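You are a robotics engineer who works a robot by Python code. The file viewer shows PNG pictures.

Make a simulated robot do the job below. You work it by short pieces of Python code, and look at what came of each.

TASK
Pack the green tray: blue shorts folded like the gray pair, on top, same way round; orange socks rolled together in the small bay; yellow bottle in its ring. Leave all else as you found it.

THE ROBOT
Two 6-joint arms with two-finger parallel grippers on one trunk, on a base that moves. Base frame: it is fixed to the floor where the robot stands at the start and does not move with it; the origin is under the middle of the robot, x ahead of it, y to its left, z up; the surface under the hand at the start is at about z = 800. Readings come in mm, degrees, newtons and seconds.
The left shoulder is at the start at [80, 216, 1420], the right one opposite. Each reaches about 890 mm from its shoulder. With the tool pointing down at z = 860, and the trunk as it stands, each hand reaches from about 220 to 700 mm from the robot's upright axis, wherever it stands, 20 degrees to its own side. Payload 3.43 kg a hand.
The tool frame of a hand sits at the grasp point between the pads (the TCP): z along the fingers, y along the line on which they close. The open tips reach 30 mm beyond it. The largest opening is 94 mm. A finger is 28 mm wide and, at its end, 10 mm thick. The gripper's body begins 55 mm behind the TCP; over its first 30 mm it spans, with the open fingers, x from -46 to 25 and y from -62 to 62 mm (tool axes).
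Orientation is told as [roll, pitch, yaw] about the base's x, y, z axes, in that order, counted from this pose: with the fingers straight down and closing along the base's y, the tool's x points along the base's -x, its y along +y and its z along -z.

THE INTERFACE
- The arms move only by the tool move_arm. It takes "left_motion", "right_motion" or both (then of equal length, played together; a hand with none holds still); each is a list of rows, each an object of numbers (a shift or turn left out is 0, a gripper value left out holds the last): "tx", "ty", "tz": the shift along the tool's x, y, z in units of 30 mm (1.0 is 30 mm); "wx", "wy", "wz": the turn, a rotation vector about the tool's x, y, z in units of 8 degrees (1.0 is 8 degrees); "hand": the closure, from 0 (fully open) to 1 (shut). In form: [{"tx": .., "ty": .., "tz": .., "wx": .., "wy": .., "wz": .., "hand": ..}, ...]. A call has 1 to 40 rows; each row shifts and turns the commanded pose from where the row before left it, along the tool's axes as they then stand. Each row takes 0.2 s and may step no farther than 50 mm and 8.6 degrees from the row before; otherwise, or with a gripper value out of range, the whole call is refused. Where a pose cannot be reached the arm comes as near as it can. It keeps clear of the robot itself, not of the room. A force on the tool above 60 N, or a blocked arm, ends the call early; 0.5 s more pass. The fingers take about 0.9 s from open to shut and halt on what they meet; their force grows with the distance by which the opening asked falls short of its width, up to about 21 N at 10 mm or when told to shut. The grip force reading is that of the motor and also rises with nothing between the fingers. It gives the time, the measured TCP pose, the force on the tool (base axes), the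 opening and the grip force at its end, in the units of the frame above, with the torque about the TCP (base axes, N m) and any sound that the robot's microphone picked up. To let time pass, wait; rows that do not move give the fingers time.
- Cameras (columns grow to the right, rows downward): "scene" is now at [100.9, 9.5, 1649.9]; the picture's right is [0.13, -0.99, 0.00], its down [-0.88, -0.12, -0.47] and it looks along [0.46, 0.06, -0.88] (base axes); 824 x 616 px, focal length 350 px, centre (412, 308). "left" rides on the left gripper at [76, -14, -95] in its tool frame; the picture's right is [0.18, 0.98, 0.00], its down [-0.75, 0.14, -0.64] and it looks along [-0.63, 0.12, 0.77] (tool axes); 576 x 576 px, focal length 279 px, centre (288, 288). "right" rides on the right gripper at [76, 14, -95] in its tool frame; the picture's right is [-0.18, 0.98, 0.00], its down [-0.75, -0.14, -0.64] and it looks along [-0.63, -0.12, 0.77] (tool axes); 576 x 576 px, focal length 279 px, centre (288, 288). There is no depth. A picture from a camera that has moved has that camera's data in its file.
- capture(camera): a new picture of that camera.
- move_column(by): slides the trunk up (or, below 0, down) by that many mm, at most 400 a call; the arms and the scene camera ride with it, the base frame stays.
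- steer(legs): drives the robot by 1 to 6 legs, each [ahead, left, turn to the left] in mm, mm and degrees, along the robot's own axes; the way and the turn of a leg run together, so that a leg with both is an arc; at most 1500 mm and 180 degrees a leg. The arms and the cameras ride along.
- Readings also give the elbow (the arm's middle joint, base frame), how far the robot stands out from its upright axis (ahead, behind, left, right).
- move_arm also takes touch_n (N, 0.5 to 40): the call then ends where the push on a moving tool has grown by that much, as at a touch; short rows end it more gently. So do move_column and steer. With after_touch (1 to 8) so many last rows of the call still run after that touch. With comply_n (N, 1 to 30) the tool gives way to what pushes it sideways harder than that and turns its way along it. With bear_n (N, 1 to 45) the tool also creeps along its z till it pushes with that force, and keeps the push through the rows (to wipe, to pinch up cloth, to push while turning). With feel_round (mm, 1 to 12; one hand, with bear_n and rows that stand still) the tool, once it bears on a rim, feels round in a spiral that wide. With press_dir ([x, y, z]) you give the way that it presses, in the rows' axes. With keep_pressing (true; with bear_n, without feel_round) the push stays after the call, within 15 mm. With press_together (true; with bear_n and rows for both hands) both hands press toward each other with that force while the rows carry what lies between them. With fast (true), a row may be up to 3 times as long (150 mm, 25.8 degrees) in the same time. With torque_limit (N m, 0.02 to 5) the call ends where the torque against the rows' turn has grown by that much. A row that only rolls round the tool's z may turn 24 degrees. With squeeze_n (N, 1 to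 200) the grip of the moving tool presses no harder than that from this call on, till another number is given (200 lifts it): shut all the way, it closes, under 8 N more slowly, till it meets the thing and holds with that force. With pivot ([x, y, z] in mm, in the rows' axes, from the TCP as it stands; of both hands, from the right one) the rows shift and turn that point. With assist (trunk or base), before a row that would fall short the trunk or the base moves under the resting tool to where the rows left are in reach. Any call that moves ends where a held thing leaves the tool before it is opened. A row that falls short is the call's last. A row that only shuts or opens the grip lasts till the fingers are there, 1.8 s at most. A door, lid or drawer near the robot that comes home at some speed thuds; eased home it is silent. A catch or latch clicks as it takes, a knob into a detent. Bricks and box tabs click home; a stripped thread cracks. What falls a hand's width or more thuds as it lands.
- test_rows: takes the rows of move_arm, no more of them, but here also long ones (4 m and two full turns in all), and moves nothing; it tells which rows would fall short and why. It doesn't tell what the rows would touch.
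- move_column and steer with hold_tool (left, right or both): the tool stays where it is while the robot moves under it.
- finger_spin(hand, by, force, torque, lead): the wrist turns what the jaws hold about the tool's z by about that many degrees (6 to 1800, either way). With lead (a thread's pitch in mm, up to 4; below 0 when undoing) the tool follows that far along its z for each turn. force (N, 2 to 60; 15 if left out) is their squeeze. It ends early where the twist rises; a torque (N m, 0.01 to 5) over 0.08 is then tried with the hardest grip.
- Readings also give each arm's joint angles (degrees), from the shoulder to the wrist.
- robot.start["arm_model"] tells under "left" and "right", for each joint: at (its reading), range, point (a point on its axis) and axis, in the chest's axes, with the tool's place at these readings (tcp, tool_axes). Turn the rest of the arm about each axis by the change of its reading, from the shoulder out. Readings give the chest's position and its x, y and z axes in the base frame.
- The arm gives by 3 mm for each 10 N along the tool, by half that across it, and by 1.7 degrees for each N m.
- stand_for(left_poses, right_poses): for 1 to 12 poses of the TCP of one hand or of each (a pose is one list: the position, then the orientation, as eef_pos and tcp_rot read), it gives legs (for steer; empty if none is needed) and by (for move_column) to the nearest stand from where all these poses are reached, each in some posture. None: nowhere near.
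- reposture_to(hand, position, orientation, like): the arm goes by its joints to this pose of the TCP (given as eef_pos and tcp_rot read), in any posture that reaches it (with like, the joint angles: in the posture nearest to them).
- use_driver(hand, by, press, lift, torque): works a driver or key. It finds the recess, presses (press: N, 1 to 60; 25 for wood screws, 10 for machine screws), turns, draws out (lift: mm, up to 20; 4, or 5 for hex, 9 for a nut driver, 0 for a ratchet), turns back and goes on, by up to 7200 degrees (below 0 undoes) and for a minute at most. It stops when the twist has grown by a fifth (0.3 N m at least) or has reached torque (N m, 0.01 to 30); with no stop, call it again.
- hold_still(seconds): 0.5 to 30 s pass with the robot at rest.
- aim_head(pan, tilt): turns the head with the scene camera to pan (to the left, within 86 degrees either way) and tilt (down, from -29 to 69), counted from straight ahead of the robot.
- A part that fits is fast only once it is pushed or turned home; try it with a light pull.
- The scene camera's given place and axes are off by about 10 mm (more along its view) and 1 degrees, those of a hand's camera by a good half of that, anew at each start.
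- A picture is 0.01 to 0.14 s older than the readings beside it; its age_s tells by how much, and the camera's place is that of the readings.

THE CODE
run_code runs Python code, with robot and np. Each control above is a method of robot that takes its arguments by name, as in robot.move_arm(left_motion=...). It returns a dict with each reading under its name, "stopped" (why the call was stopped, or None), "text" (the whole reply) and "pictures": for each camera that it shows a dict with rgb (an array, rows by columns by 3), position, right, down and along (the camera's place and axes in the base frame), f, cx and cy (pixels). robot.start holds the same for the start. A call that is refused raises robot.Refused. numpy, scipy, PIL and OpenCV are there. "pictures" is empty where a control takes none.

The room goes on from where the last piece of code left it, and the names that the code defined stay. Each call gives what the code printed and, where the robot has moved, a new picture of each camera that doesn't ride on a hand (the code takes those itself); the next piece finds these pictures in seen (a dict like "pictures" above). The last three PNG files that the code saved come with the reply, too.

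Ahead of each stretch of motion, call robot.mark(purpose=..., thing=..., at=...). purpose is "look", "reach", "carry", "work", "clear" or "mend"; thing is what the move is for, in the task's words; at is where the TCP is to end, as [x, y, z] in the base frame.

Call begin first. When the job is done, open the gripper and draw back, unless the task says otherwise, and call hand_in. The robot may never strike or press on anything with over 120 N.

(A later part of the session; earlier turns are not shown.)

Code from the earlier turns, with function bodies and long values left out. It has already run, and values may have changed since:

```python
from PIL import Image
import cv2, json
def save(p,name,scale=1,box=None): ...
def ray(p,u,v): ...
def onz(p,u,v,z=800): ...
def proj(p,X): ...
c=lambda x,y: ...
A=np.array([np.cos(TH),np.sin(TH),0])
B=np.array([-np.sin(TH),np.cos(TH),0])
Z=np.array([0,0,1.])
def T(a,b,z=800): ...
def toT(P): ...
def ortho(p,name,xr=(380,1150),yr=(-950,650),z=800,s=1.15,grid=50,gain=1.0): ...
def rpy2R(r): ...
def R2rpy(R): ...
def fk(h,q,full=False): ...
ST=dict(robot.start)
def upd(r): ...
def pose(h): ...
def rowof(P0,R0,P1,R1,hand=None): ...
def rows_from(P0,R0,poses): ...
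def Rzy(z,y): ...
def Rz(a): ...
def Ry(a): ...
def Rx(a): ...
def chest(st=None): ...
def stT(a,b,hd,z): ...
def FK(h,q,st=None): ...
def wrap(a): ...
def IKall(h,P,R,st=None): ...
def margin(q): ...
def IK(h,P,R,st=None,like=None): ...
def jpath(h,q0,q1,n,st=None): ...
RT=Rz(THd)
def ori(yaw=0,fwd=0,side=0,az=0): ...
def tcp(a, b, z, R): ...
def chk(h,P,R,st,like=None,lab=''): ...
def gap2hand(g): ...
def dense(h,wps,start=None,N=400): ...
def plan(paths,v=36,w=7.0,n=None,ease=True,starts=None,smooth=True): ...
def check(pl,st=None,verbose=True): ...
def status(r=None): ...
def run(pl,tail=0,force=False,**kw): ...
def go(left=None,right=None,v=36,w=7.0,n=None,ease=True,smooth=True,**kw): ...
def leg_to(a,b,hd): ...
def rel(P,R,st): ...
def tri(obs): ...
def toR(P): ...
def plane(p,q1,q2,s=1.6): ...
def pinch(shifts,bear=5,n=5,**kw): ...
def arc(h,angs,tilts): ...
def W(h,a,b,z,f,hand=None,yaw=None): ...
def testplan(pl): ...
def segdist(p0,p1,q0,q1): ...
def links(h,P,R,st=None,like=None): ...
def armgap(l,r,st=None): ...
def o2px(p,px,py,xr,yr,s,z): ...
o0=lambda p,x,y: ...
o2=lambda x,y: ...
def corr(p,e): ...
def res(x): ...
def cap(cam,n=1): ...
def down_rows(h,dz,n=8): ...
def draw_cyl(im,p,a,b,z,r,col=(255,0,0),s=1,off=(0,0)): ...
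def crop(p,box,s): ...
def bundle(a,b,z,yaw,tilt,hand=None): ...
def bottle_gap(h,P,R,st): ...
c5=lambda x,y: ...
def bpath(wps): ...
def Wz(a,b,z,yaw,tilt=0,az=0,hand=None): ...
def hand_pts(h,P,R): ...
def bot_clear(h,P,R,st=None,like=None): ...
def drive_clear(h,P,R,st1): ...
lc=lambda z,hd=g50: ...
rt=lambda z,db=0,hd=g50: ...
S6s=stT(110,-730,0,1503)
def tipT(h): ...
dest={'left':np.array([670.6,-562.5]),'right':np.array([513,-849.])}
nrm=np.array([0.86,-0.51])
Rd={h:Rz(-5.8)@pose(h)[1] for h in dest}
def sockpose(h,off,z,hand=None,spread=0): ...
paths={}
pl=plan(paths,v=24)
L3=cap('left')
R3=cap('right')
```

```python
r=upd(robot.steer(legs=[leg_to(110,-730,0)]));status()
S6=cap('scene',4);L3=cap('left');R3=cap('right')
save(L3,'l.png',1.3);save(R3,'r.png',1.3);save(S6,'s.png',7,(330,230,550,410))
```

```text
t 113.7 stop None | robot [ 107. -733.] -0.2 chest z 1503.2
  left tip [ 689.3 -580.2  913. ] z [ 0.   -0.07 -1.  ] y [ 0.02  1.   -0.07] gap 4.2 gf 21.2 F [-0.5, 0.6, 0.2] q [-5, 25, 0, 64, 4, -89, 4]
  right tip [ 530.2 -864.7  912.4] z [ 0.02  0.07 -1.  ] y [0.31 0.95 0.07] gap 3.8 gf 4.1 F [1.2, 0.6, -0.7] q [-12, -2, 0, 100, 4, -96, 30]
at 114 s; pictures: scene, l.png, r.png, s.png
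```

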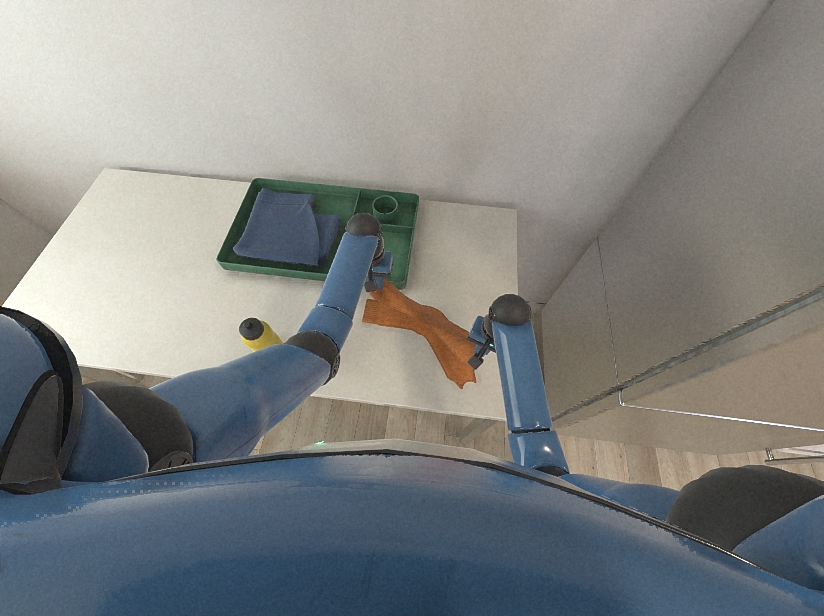

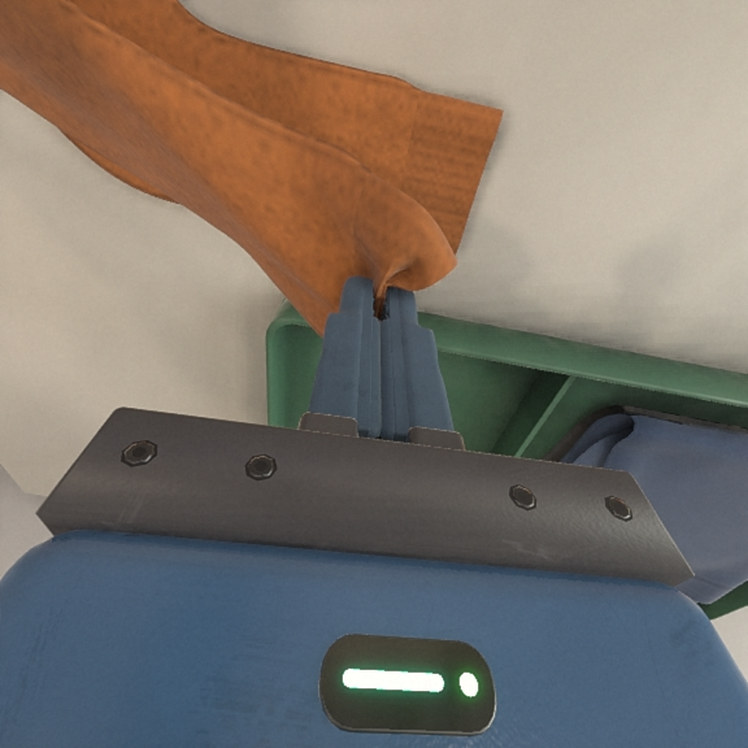

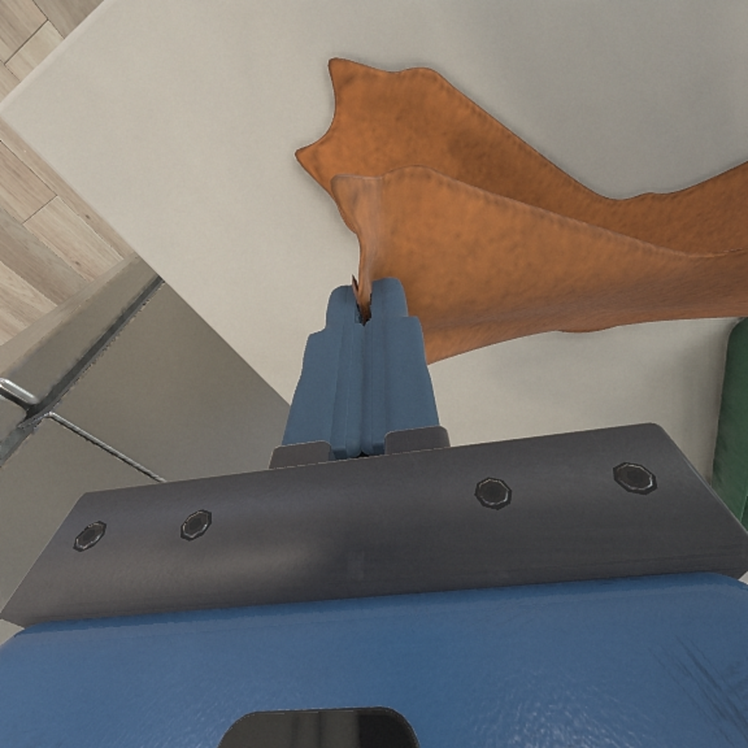

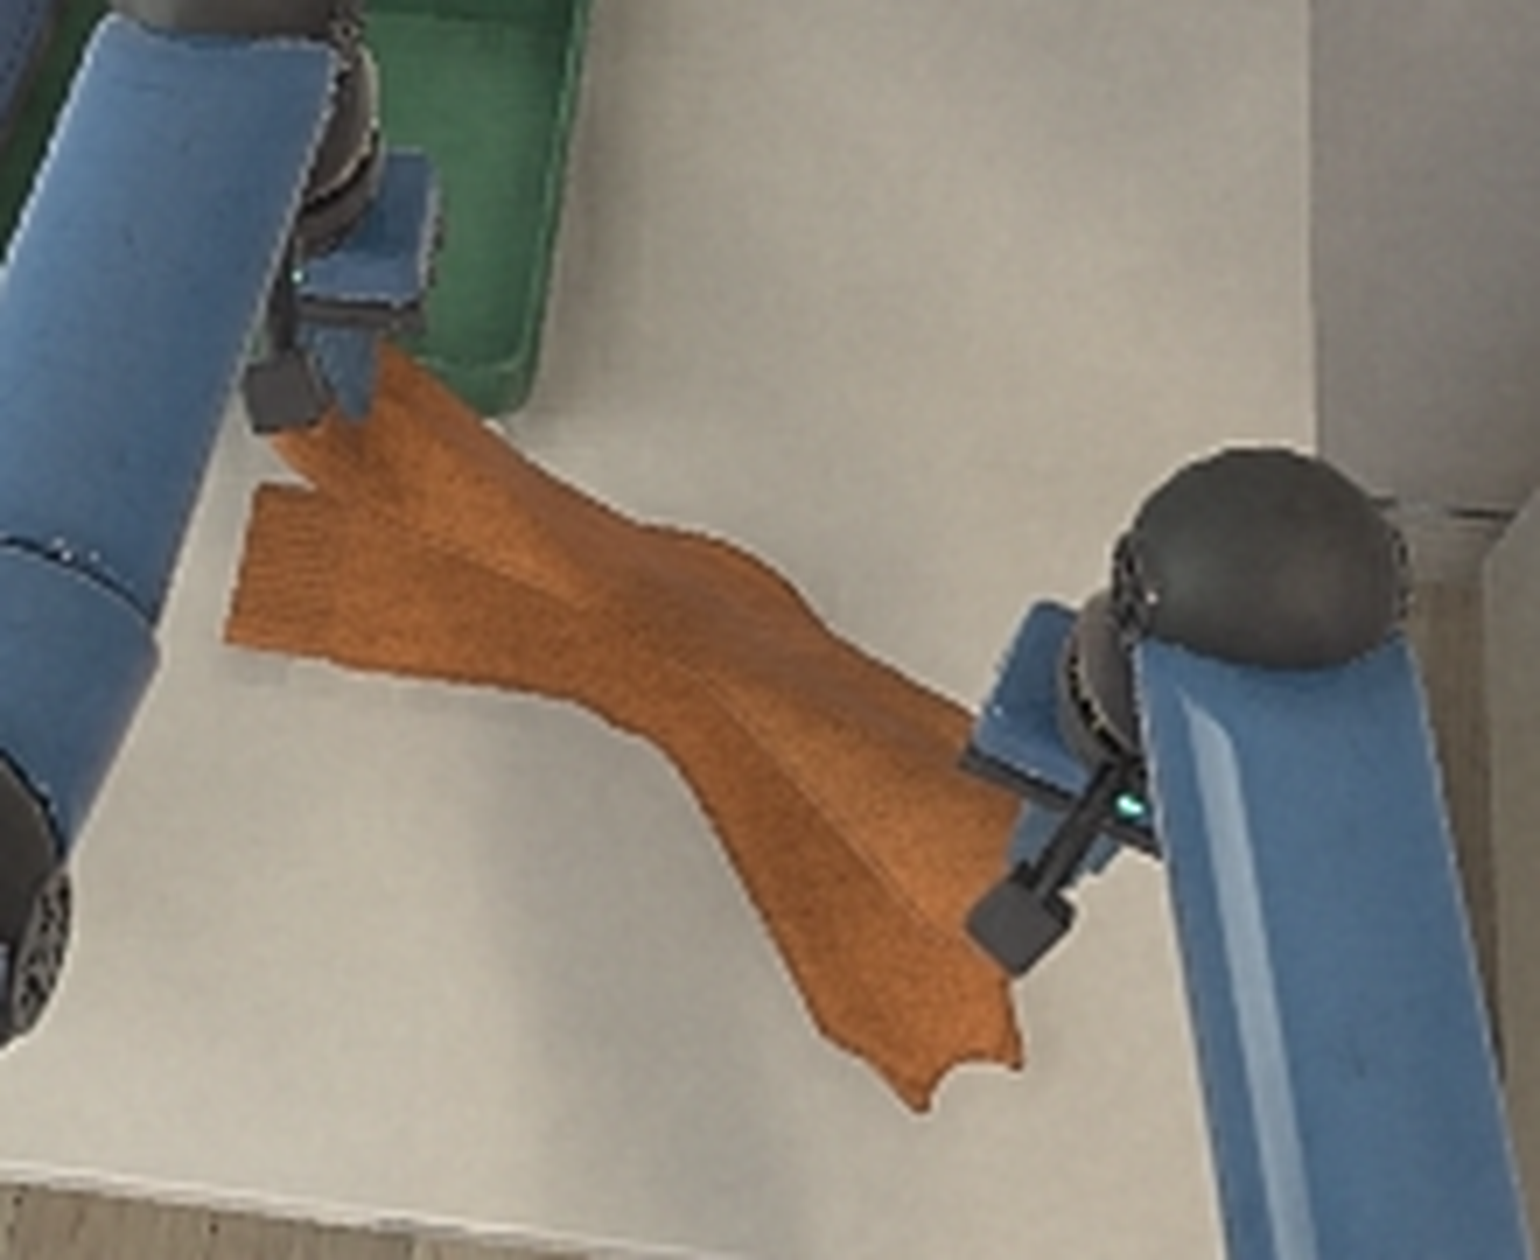

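```python
pl=plan({h:[sockpose(h,80,915),sockpose(h,80,895),sockpose(h,45,865),sockpose(h,12,835),sockpose(h,0,818)] for h in dest},v=16)
run(pl)
S6=cap('scene',4);L3=cap('left');R3=cap('right')
save(L3,'l.png',1.3);save(R3,'r.png',1.3);save(S6,'s.png',7,(330,250,550,410))
```

```text
left rows 14 margin 27.4 min elbow z 1196 max dq 7 bad [] q end [-3, 27, 0, 43, 4, -70, 1]
right rows 14 margin 19.2 min elbow z 1140 max dq 3 bad [] q end [-15, -2, 0, 83, 4, -78, 32]
left joints allow a turn about the tool's z of: [170.0, -170.0]
right joints allow a turn about the tool's z of: [140.0, -200.0]
t 117.3 stop None | robot [ 107. -733.] -0.2 chest z 1503.2
  left tip [ 670.6 -564.2  818.3] z [ 0.   -0.06 -1.  ] y [ 0.02  1.   -0.06] gap 4.1 gf 20.7 F [-1.0, 0.1, -0.6] q [-3, 27, 0, 43, 4, -70, 1]
  right tip [ 512.7 -850.9  817.6] z [ 0.02  0.08 -1.  ] y [0.31 0.95 0.08] gap 3.8 gf 3.8 F [-0.2, 0.7, -0.2] q [-14, -2, 0, 83, 4, -78, 32]
at 117 s; pictures: scene, l.png, r.png, s.png
```

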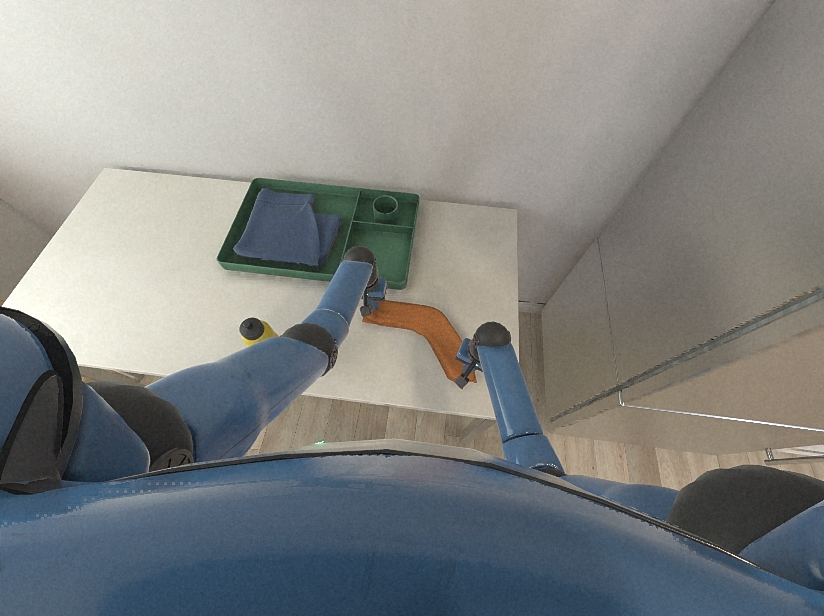

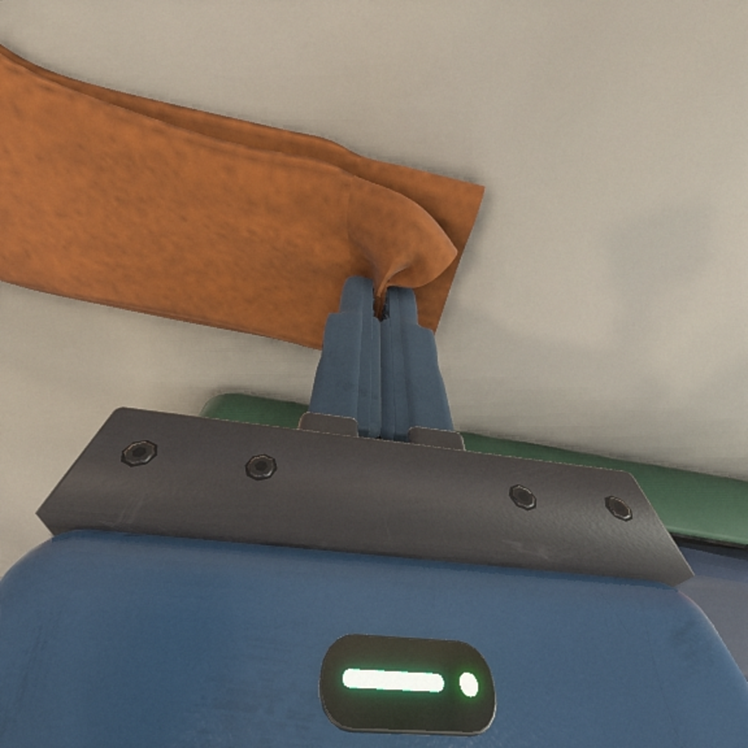

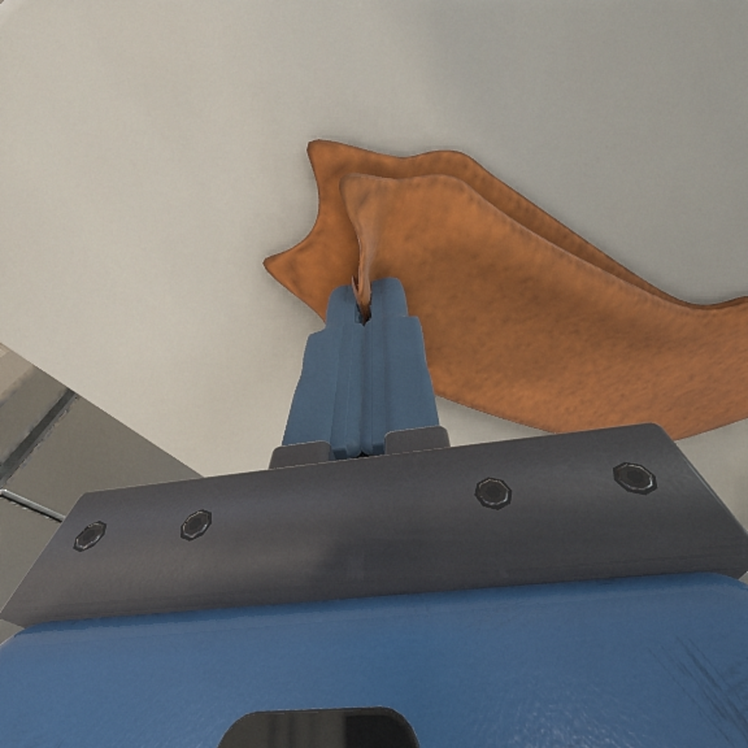

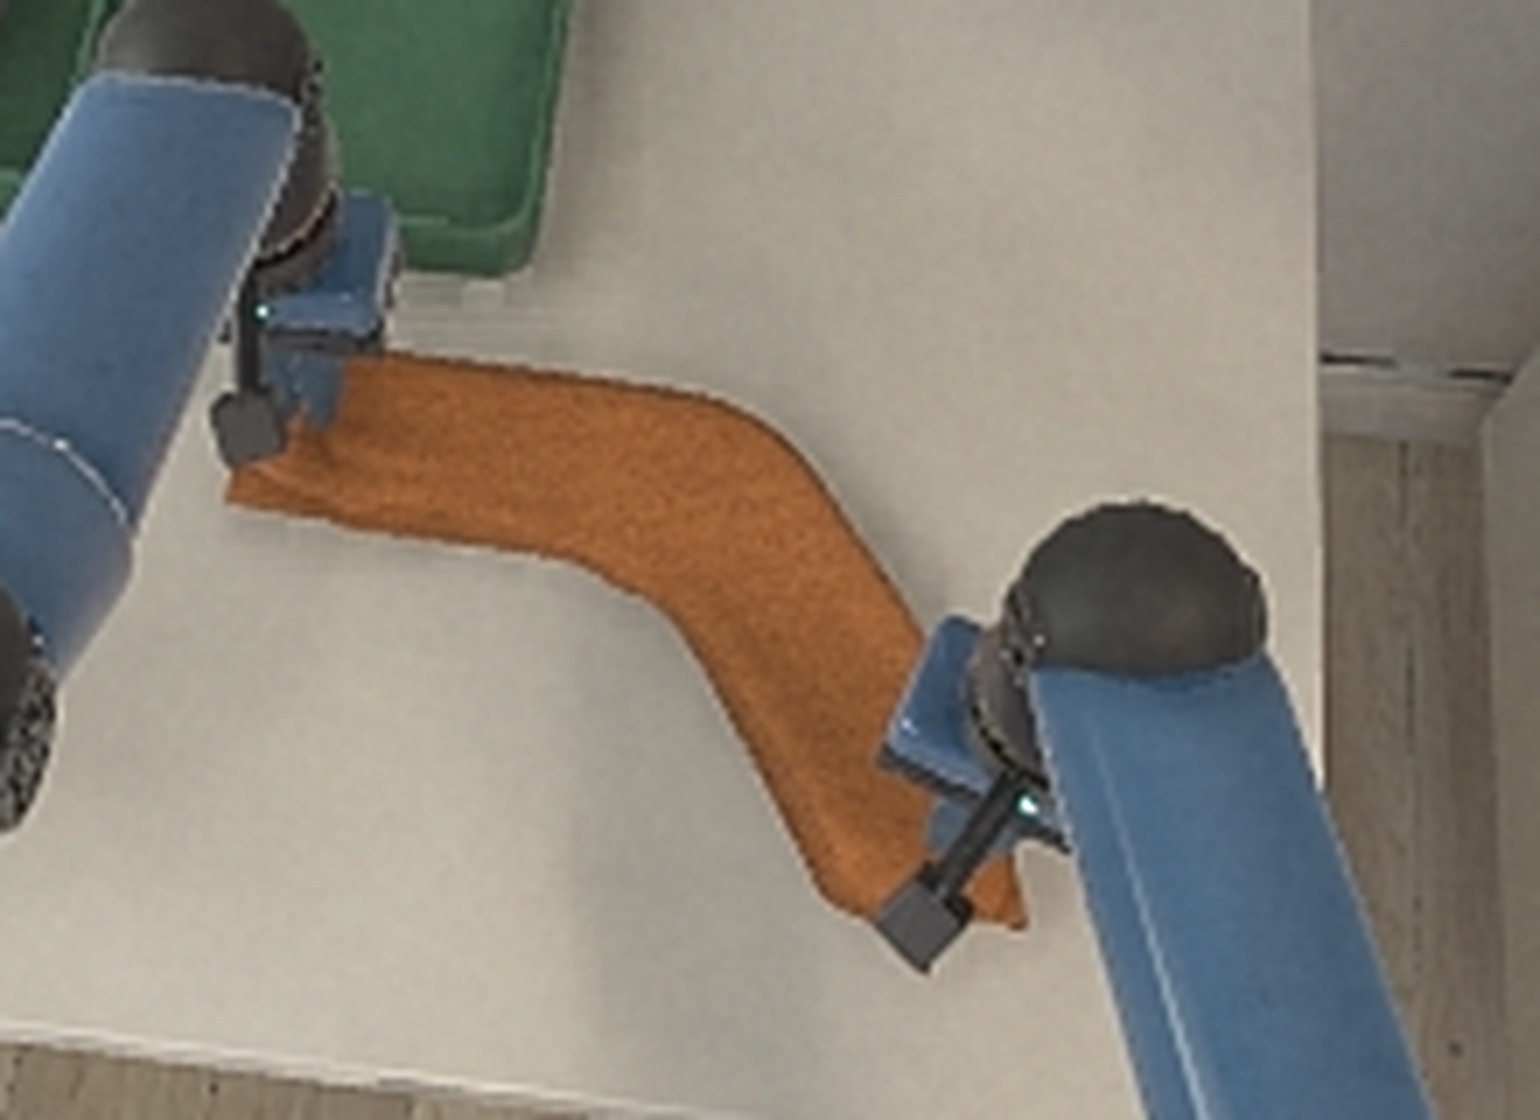

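```python
TOE=np.array([469,-858.]); FD=np.array([0.835,0.55]); FAZ=np.degrees(np.arctan2(FD[1],FD[0]))
def rollpose(p,z,az,tilt,hand=None): return Wz(p[0],p[1],z,az-90,tilt,az,hand)
x,y,hd=ST['robot x, y, heading']
seq=[(TOE+FD*20,803,FAZ,5),(TOE+FD*75,820,FAZ,-40),(TOE+FD*170,820,FAZ,-40),(TOE+FD*160,805,FAZ,8),((660,-675),825,90,-40),((660,-720),805,75,8),((660,-540),835,90,-40),((660,-600),880,90,0)]
for zt in (1503,1420,1340):
    st=(x,y,hd,zt);print(zt)
    for h in ('left','right'):
        o=[]
        for s_ in seq:
            P,R,_=rollpose(*s_); q=IK(h,P,R,st,np.array([0,20,0,70,0,-85,0.]))
            o.append('--' if q is None else f'm{margin(q):.0f}/q4 {q[3]:.0f}/b{bot_clear(h,P,R,st)}')
        print('  ',h,o)
```

```text
1503
   left ['m44/q4 53/b327', '--', '--', 'm39/q4 41/b307', '--', '--', '--', 'm30/q4 64/b220']
   right ['m42/q4 85/b404', '--', '--', 'm49/q4 59/b333', '--', '--', '--', '--']
1420
   left ['m26/q4 75/b288', 'm21/q4 38/b251', '--', 'm31/q4 67/b260', 'm33/q4 59/b133', 'm32/q4 51/b251', 'm23/q4 56/b51', 'm14/q4 80/b192']
   right ['m27/q4 103/b404', 'm4/q4 38/b326', '--', 'm32/q4 80/b333', '--', 'm37/q4 57/b339', '--', 'm31/q4 41/b226']
1340
   left ['m12/q4 90/b278', 'm5/q4 63/b219', 'm9/q4 38/b206', 'm16/q4 82/b246', 'm21/q4 77/b125', 'm16/q4 69/b226', 'm11/q4 74/b36', 'm1/q4 91/b174']
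   right ['m12/q4 116/b404', 'm-15/q4 62/b326', '--', 'm18/q4 94/b333', '--', 'm21/q4 74/b339', '--', 'm15/q4 58/b226']
at 117 s; pictures: none, as the robot has not moved
```

```python
robot.mark(purpose='clear',thing='orange socks',at=sockpose('left',0,870)[0].tolist())
g44=gap2hand(44)
pl=plan({h:[sockpose(h,-5,810),sockpose(h,-4,812,g44,4),sockpose(h,-4,835,g44,14),sockpose(h,-4,880,g44,14)] for h in dest},v=22)
run(pl)
robot.mark(purpose='reach',thing='orange socks',at=rollpose(TOE+FD*18,803,FAZ,6)[0].tolist())
g60=gap2hand(62)
pl=plan({'left':[Wz(600,-690,960,-28,5,0,g60),rollpose(TOE+FD*18,1000,FAZ,6,g60)],'right':[Wz(505,-990,985,-10,14,0,g44),Wz(510,-1080,1060,-10,24,0,g44)]})
print([armgap(l,r_) for l,r_ in zip(pl['left'],pl['right'])])
run(pl)
r=upd(robot.move_column(by=-150));status()
S6=cap('scene',4);L3=cap('left')
ortho(L3,'l.png',xr=(420,720),yr=(-920,-620),s=3,grid=20,z=805);ortho(S6,'o.png',xr=(400,760),yr=(-950,-480),s=3,grid=20,z=805)
```

```text
left rows 8 margin 30.9 min elbow z 1183 max dq 7 bad [] q end [-1, 23, 0, 62, 4, -84, 0]
right rows 8 margin 25.1 min elbow z 1139 max dq 5 bad [] q end [-14, -6, 0, 98, 4, -90, 31]
left joints allow a turn about the tool's z of: [170.0, -170.0]
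right joints allow a turn about the tool's z of: [140.0, -200.0]
t 119.3 stop None | robot [ 107. -733.] -0.2 chest z 1503.2
  left tip [ 674.2 -547.7  880.2] z [-0.   -0.07 -1.  ] y [ 0.01  1.   -0.07] gap 44.1 gf 0.1 F [-0.1, -2.8, -0.2] q [-1, 23, 0, 62, 4, -84, 0]
  right tip [ 502.3 -859.3  879.9] z [ 0.03  0.07 -1.  ] y [0.3  0.95 0.07] gap 44.3 gf 0.0 F [0.8, -0.5, -1.7] q [-14, -6, 0, 98, 3, -90, 31]
[353, 354, 354, 345, 334, 321, 307, 293, 277, 261, 244, 225, 214]
left rows 13 margin 6.1 min elbow z 1156 max dq 7 bad [] q end [-51, 15, 0, 95, -6, -109, -7]
right rows 13 margin 14.8 min elbow z 1139 max dq 6 bad [] q end [30, -10, 0, 132, 12, -100, -16]
left joints allow a turn about the tool's z of: [160.0, -180.0]
right joints allow a turn about the tool's z of: [180.0, -150.0]
t 122.4 stop None | robot [ 107. -733.] -0.2 chest z 1503.2
  left tip [ 483.9 -848.5 1000.4] z [ 0.09  0.06 -0.99] y [0.83 0.55 0.11] gap 61.0 gf 0.1 F [0.0, -1.0, 0.7] q [-51, 15, 0, 95, -6, -109, -7]
  right tip [  510.6 -1079.2  1060.2] z [ 0.41  0.   -0.91] y [0.16 0.98 0.07] gap 44.3 gf 0.0 F [-0.5, 0.5, -0.9] q [29, -10, 0, 132, 12, -100, -16]
t 124.8 stop None | robot [ 107. -733.] -0.2 chest z 1353.4
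  left tip [ 484.1 -849.   850.6] z [ 0.09  0.05 -0.99] y [0.83 0.55 0.11] gap 61.0 gf 0.1 F [0.7, -0.9, 0.4] q [-51, 15, 0, 95, -6, -109, -7]
  right tip [  511.1 -1079.9   910.6] z [ 0.41  0.   -0.91] y [0.16 0.98 0.07] gap 44.3 gf 0.0 F [-1.1, -0.2, -1.0] q [30, -10, 0, 132, 12, -101, -16]
at 125 s; pictures: scene, l.png, o.png
```

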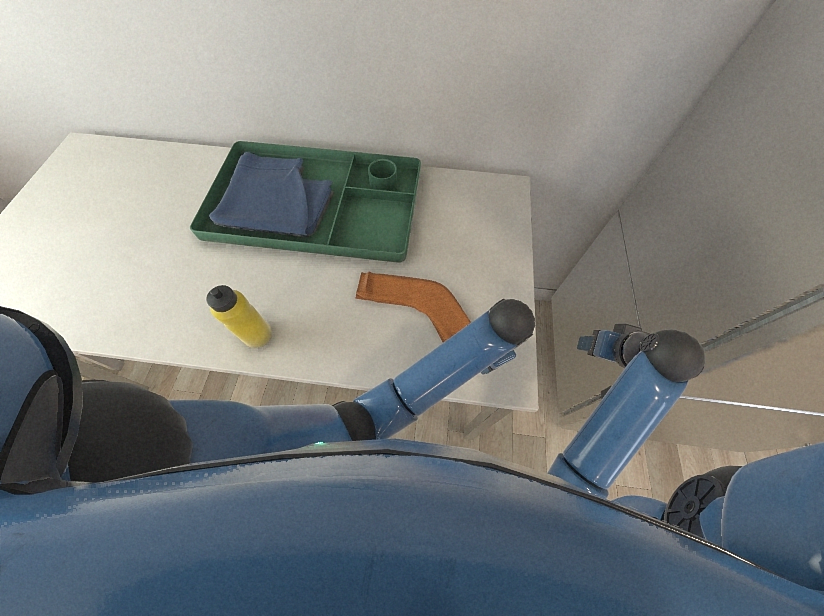

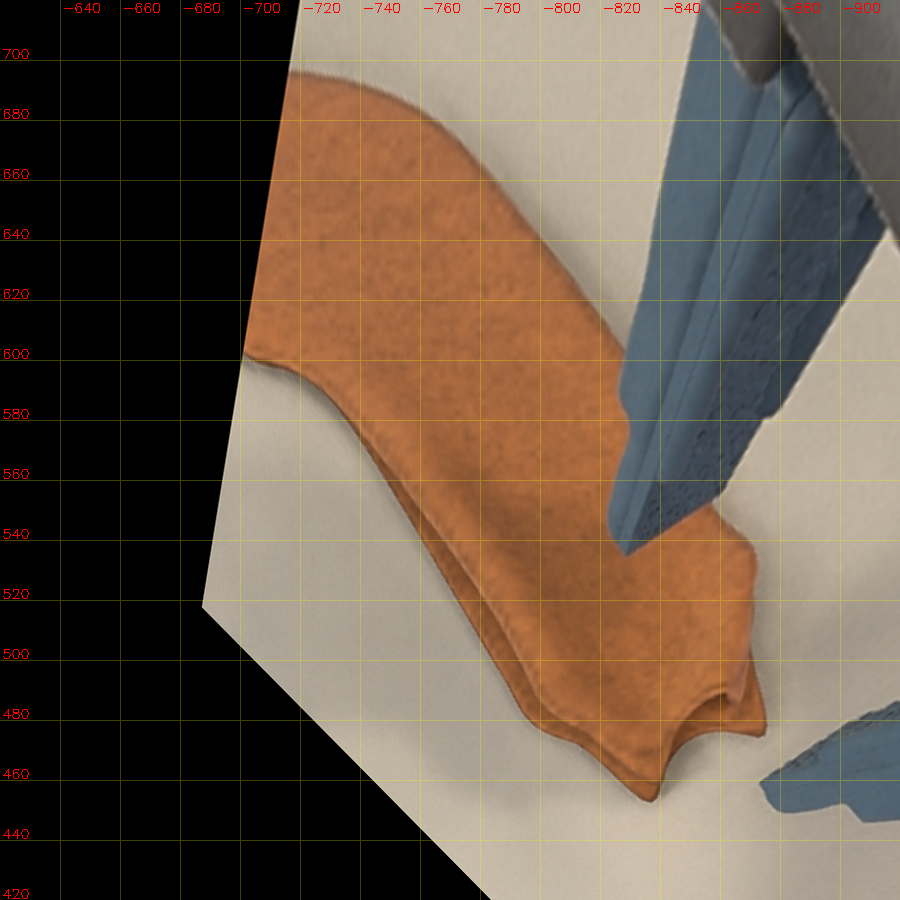

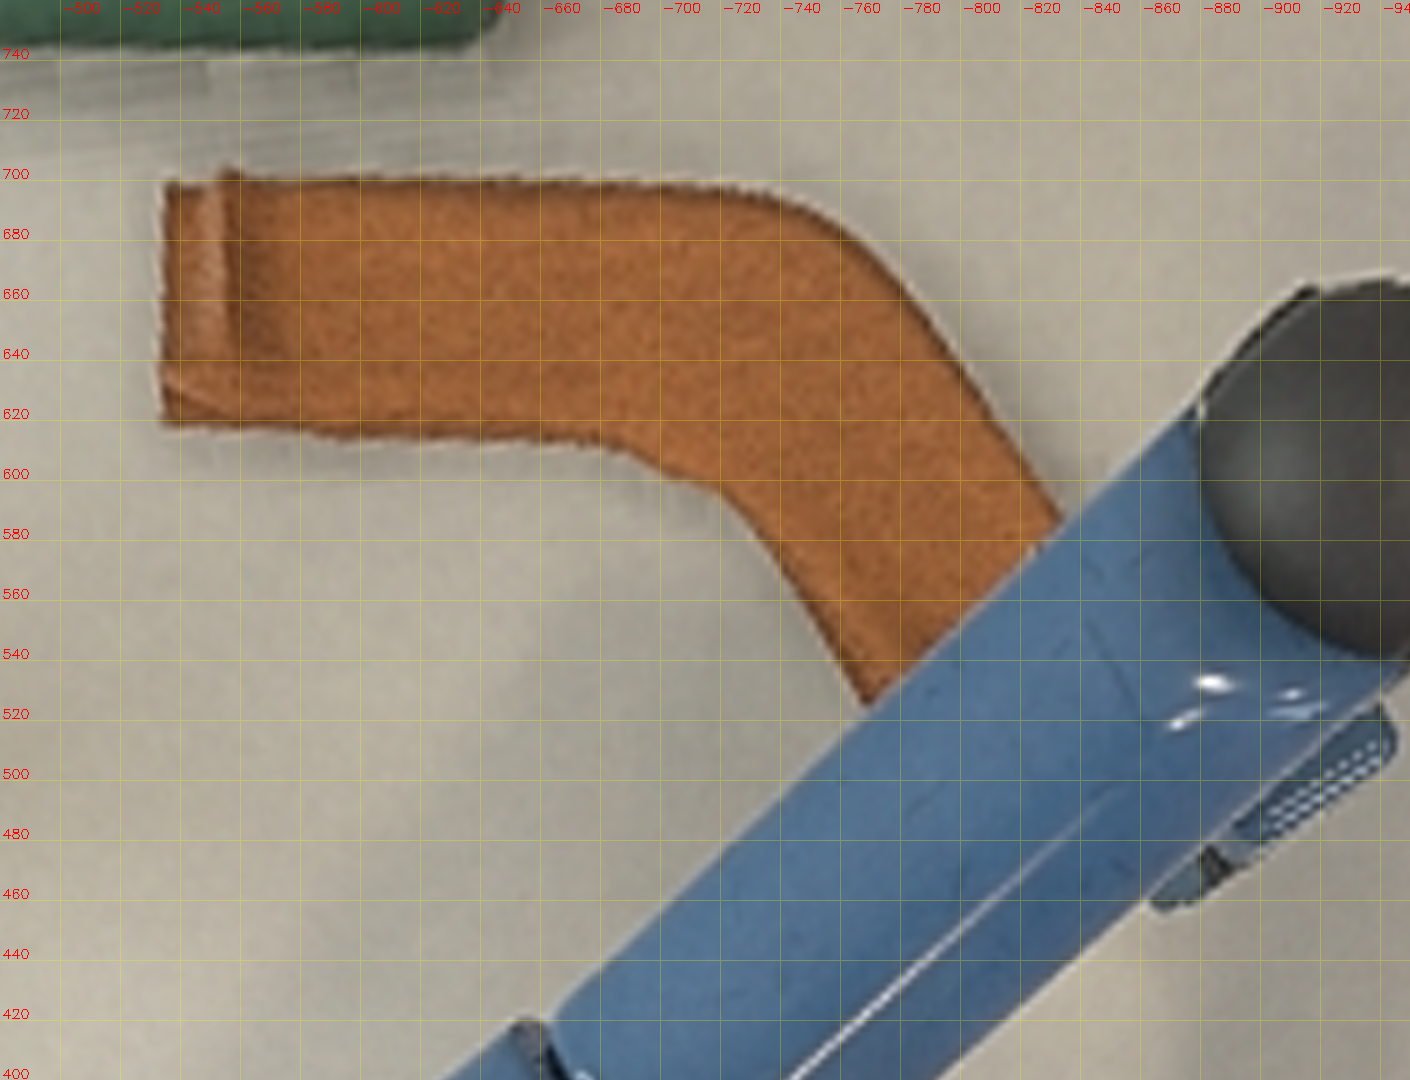

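```python
TOE=np.array([466,-857.])
def azv(az): return np.array([np.cos(np.radians(az)),np.sin(np.radians(az))])
def scoop(p,az,tilt,shift,z0=812,bear=6,pre=(),gap=None,zfin=None):
    hd=None if gap is None else gap2hand(gap)
    run(plan({'left':list(pre)+[rollpose(p,z0,az,tilt,hd)]},v=30))
    r=upd(robot.move_arm(left_motion=down_rows('left',z0-(zfin or 804),5),bear_n=bear));status()
    d=azv(az)*shift
    g=ST['left_finger_gap']
    pinch({'left':(d[0],d[1],-g/2*np.sin(np.radians(tilt)))},bear=bear-1)
def look(name='l.png',s=2.2,box=(60,40,520,400)):
    global L3
    L3=cap('left');save(L3,name,s,box)
robot.mark(purpose='work',thing='orange socks',at=rollpose(TOE+FD*68,818,FAZ,-40)[0].tolist())
scoop(TOE+FD*19,FAZ,5,24)
look()
```

```text
left rows 3 margin 7.9 min elbow z 1010 max dq 3 bad [] q end [-51, 13, 0, 90, -5, -103, -7]
left joints allow a turn about the tool's z of: [160.0, -180.0]
t 125.8 stop None | robot [ 107. -733.] -0.2 chest z 1353.4
  left tip [ 481.6 -845.8  811.5] z [ 0.07  0.05 -1.  ] y [0.83 0.55 0.09] gap 61.0 gf 0.1 F [-2.2, 0.2, 1.8] q [-51, 14, 0, 90, -5, -103, -7]
  right tip [  511.2 -1079.9   910.2] z [ 0.4   0.   -0.91] y [0.16 0.98 0.07] gap 44.3 gf 0.0 F [-0.9, -0.2, -1.2] q [30, -10, 0, 131, 12, -100, -16]
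t 126.9 stop None | robot [ 107. -733.] -0.2 chest z 1353.5
  left tip [ 482.1 -845.8  803.8] z [ 0.07  0.05 -1.  ] y [0.83 0.54 0.09] gap 60.9 gf 0.1 F [0.2, -0.9, 2.9] q [-50, 14, 0, 88, -5, -102, -7]
  right tip [  511.  -1079.6   910.4] z [ 0.41  0.   -0.91] y [0.16 0.98 0.07] gap 44.3 gf 0.0 F [-1.0, -0.2, -1.1] q [30, -10, 0, 131, 12, -100, -16]
t 129.3 stop None | robot [ 107. -733.] -0.2 chest z 1353.4
  left tip [ 501.2 -833.3  803.7] z [ 0.07  0.05 -1.  ] y [0.84 0.54 0.09] gap 6.0 gf 16.5 F [-0.7, -2.3, 4.0] q [-48, 14, 0, 88, -5, -101, -10]
  right tip [  510.6 -1079.7   910.1] z [ 0.41  0.   -0.91] y [0.16 0.98 0.07] gap 44.3 gf 0.1 F [-1.0, 0.0, -1.1] q [29, -10, 0, 132, 12, -100, -16]
at 129 s; pictures: scene, l.png
```

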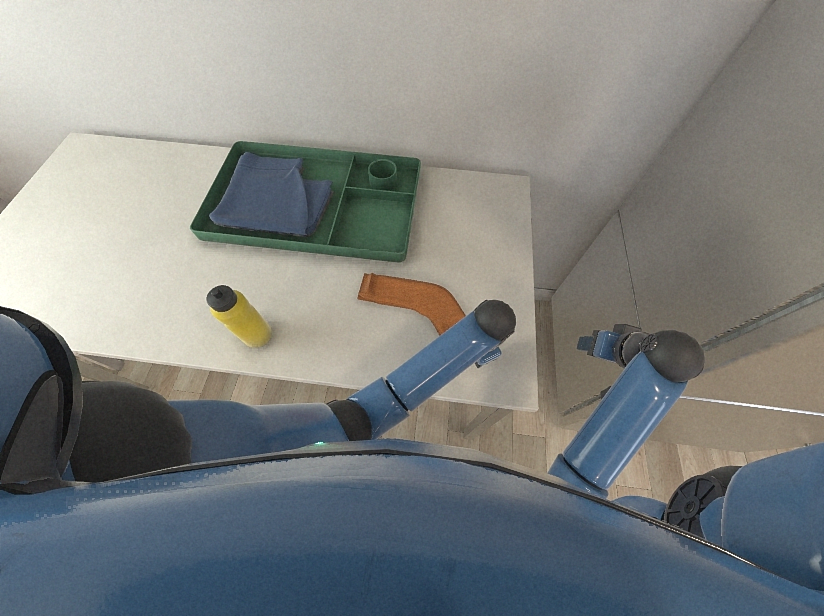

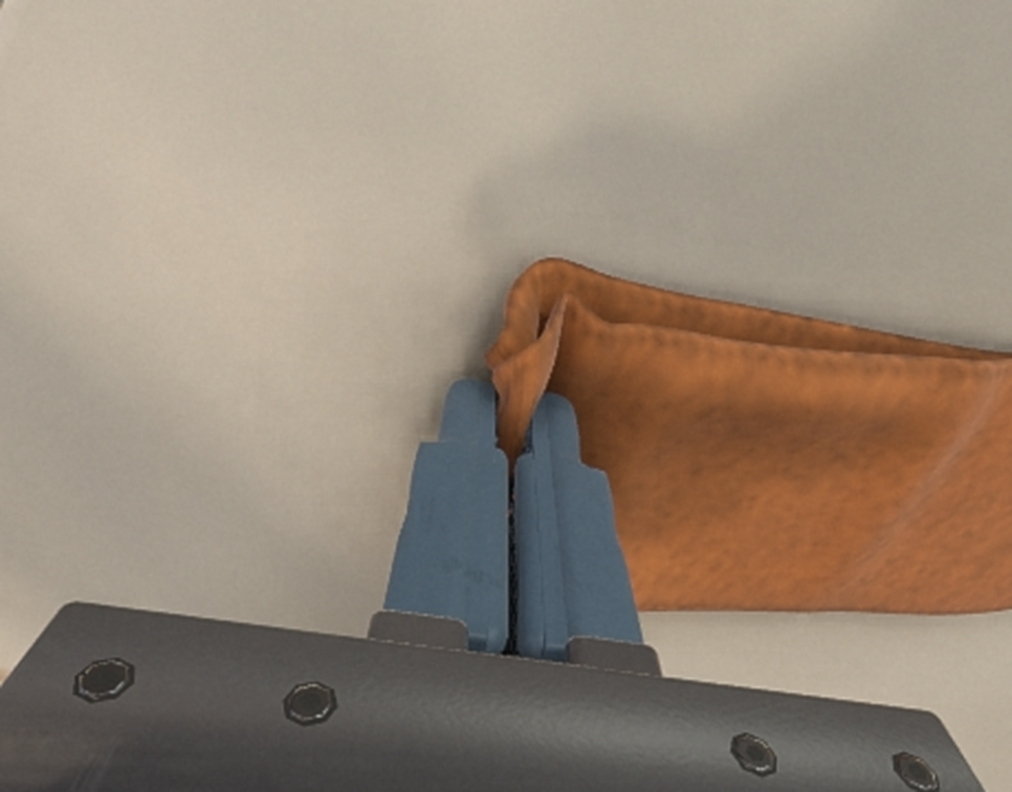

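```python
def release(p,z,az,tilt,gap,up=(26,22),nxt=()):
    P,R,_=rollpose(p,z,az,tilt); g0=ST['left_finger_gap']; hd=gap2hand(gap); d=RT@np.r_[azv(az),0]
    P1=P-R[:,1]*(gap-g0)/2*0.8
    return [(P1,R,hd),(P1+d*up[0]+Z*up[1]*0.25,R,hd),(P1+d*(up[0]+10)+Z*up[1],R,hd)]+list(nxt)
run(plan({'left':[rollpose(TOE+FD*45,819,FAZ,-12),rollpose(TOE+FD*56,817,FAZ,-44)]},v=14,w=7))
look('l1.png',1.8)
run(plan({'left':release(TOE+FD*56,817,FAZ,-44,24,nxt=[rollpose(TOE+FD*72,852,FAZ,6,gap2hand(60))])},v=20))
look('l2.png',2.0)
```

```text
left rows 9 margin 6.9 min elbow z 1011 max dq 7 bad [] q end [-25, 27, 0, 59, 39, -108, -26]
left joints allow a turn about the tool's z of: [140.0, -190.0]
t 132.1 stop None | robot [ 107. -733.] -0.2 chest z 1353.4
  left tip [ 512.7 -825.9  814.5] z [-0.58 -0.38 -0.72] y [ 0.6   0.4  -0.69] gap 5.4 gf 16.3 F [-0.5, -1.9, 1.3] q [-25, 27, 0, 59, 38, -108, -26]
  right tip [  511.  -1079.6   910. ] z [ 0.41  0.   -0.91] y [0.16 0.98 0.07] gap 44.3 gf 0.0 F [-1.0, -0.2, -1.0] q [29, -10, 0, 132, 12, -100, -16]
left rows 12 margin 2.6 min elbow z 1015 max dq 7 bad [] q end [-44, 16, 0, 94, -6, -108, -14]
left joints allow a turn about the tool's z of: [150.0, -180.0]
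t 134.8 stop None | robot [ 107. -733.] -0.2 chest z 1353.4
  left tip [ 525.7 -817.1  851.6] z [ 0.09  0.05 -0.99] y [0.83 0.55 0.1 ] gap 58.2 gf 0.0 F [1.3, 0.2, 0.2] q [-44, 16, 0, 94, -6, -108, -14]
  right tip [  510.9 -1079.8   910. ] z [ 0.41  0.   -0.91] y [0.16 0.98 0.07] gap 44.3 gf 0.0 F [-1.2, -0.1, -1.4] q [29, -10, 0, 132, 12, -100, -16]
at 135 s; pictures: scene, l1.png, l2.png
```

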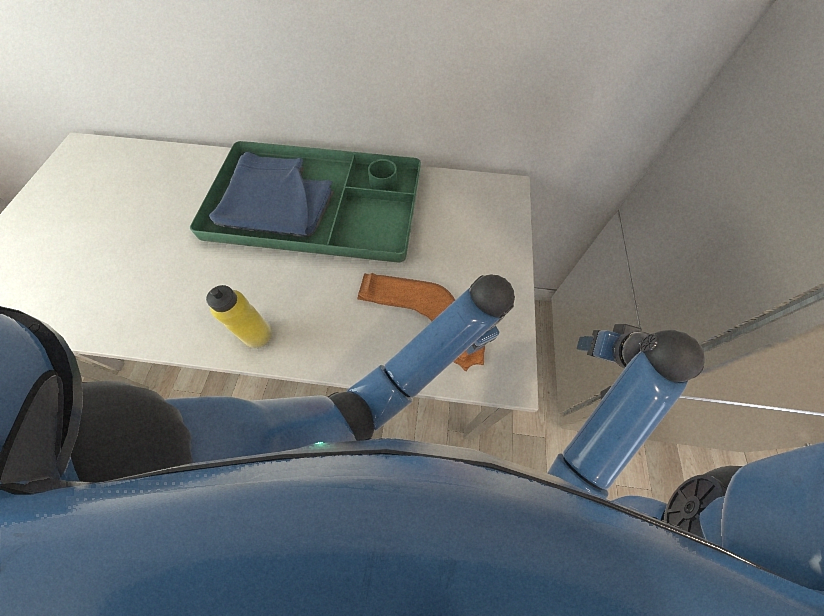

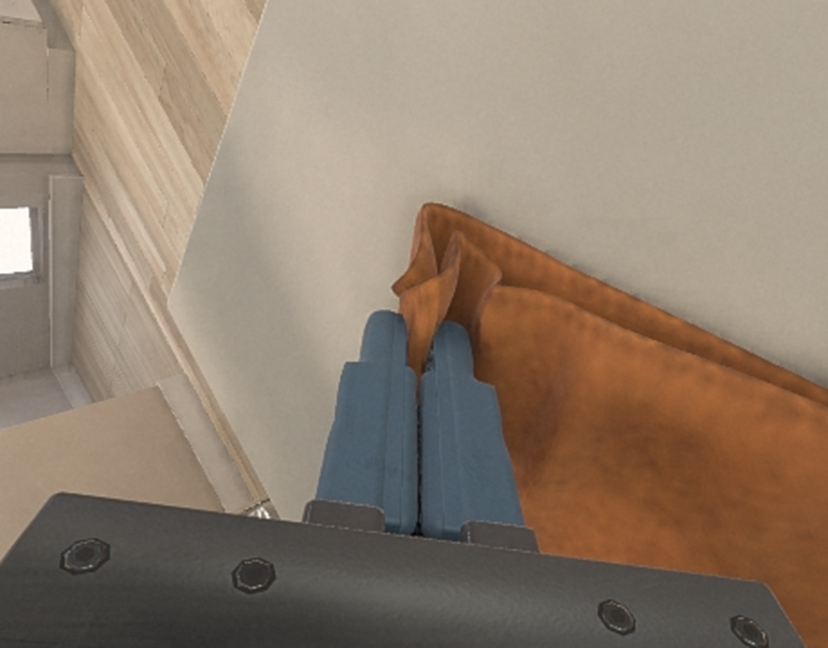

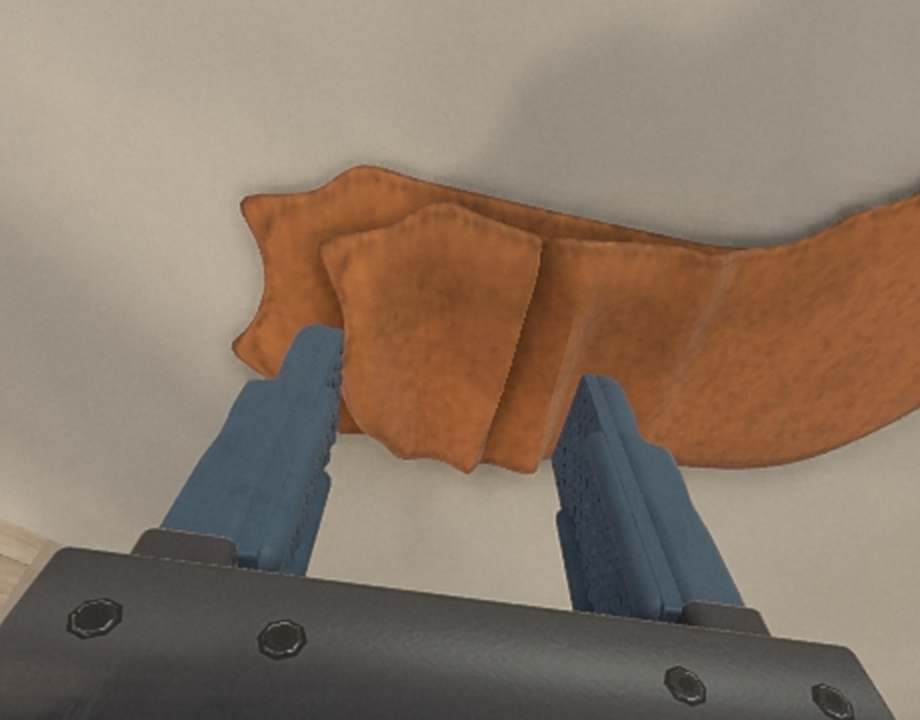

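```python
L3=cap('left',4)
def ortho_dir(p,name,o,az,sr=(-30,260),lr=(-90,90),z=806,s=4,gain=1.3,grid=20):
    d=azv(az); n=np.array([-d[1],d[0]])
    ss=np.arange(sr[0],sr[1],1/s); ll=np.arange(lr[1],lr[0],-1/s); SS,LL=np.meshgrid(ss,ll)
    ab=o+SS[...,None]*d+LL[...,None]*n; P=ab[...,:1]*A+ab[...,1:]*B+z*Z
    uv=proj(p,P).astype(np.float32); uv[((P-p['position'])@p['along'])<=0]=-10
    im=np.ascontiguousarray(np.clip(cv2.remap(p['rgb'],uv[...,0]-.5,uv[...,1]-.5,cv2.INTER_CUBIC)*float(gain),0,255).astype(np.uint8)); ov=im.copy()
    for v in range(int(np.ceil(sr[0]/grid)*grid),sr[1],grid):
        c_=int((v-sr[0])*s); cv2.line(ov,(c_,0),(c_,im.shape[0]),(0,255,255),1)
    for v in range(int(np.ceil(lr[0]/grid)*grid),lr[1],grid):
        r_=int((lr[1]-v)*s); cv2.line(ov,(0,r_),(im.shape[1],r_),(0,255,255),1)
    im=cv2.addWeighted(ov,.25,im,.75,0)
    for v in range(int(np.ceil(sr[0]/grid)*grid),sr[1],grid): cv2.putText(im,str(v),(int((v-sr[0])*s)+2,12),0,.45,(0,0,255),1)
    for v in range(int(np.ceil(lr[0]/grid)*grid),lr[1],grid): cv2.putText(im,str(v),(2,int((lr[1]-v)*s)-2),0,.45,(0,0,255),1)
    Image.fromarray(im).save(name)
ortho_dir(L3,'o.png',TOE,FAZ)
save(L3,'l.png',5,(160,100,440,300))
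```

```text
at 135 s; pictures: o.png, l.png
```

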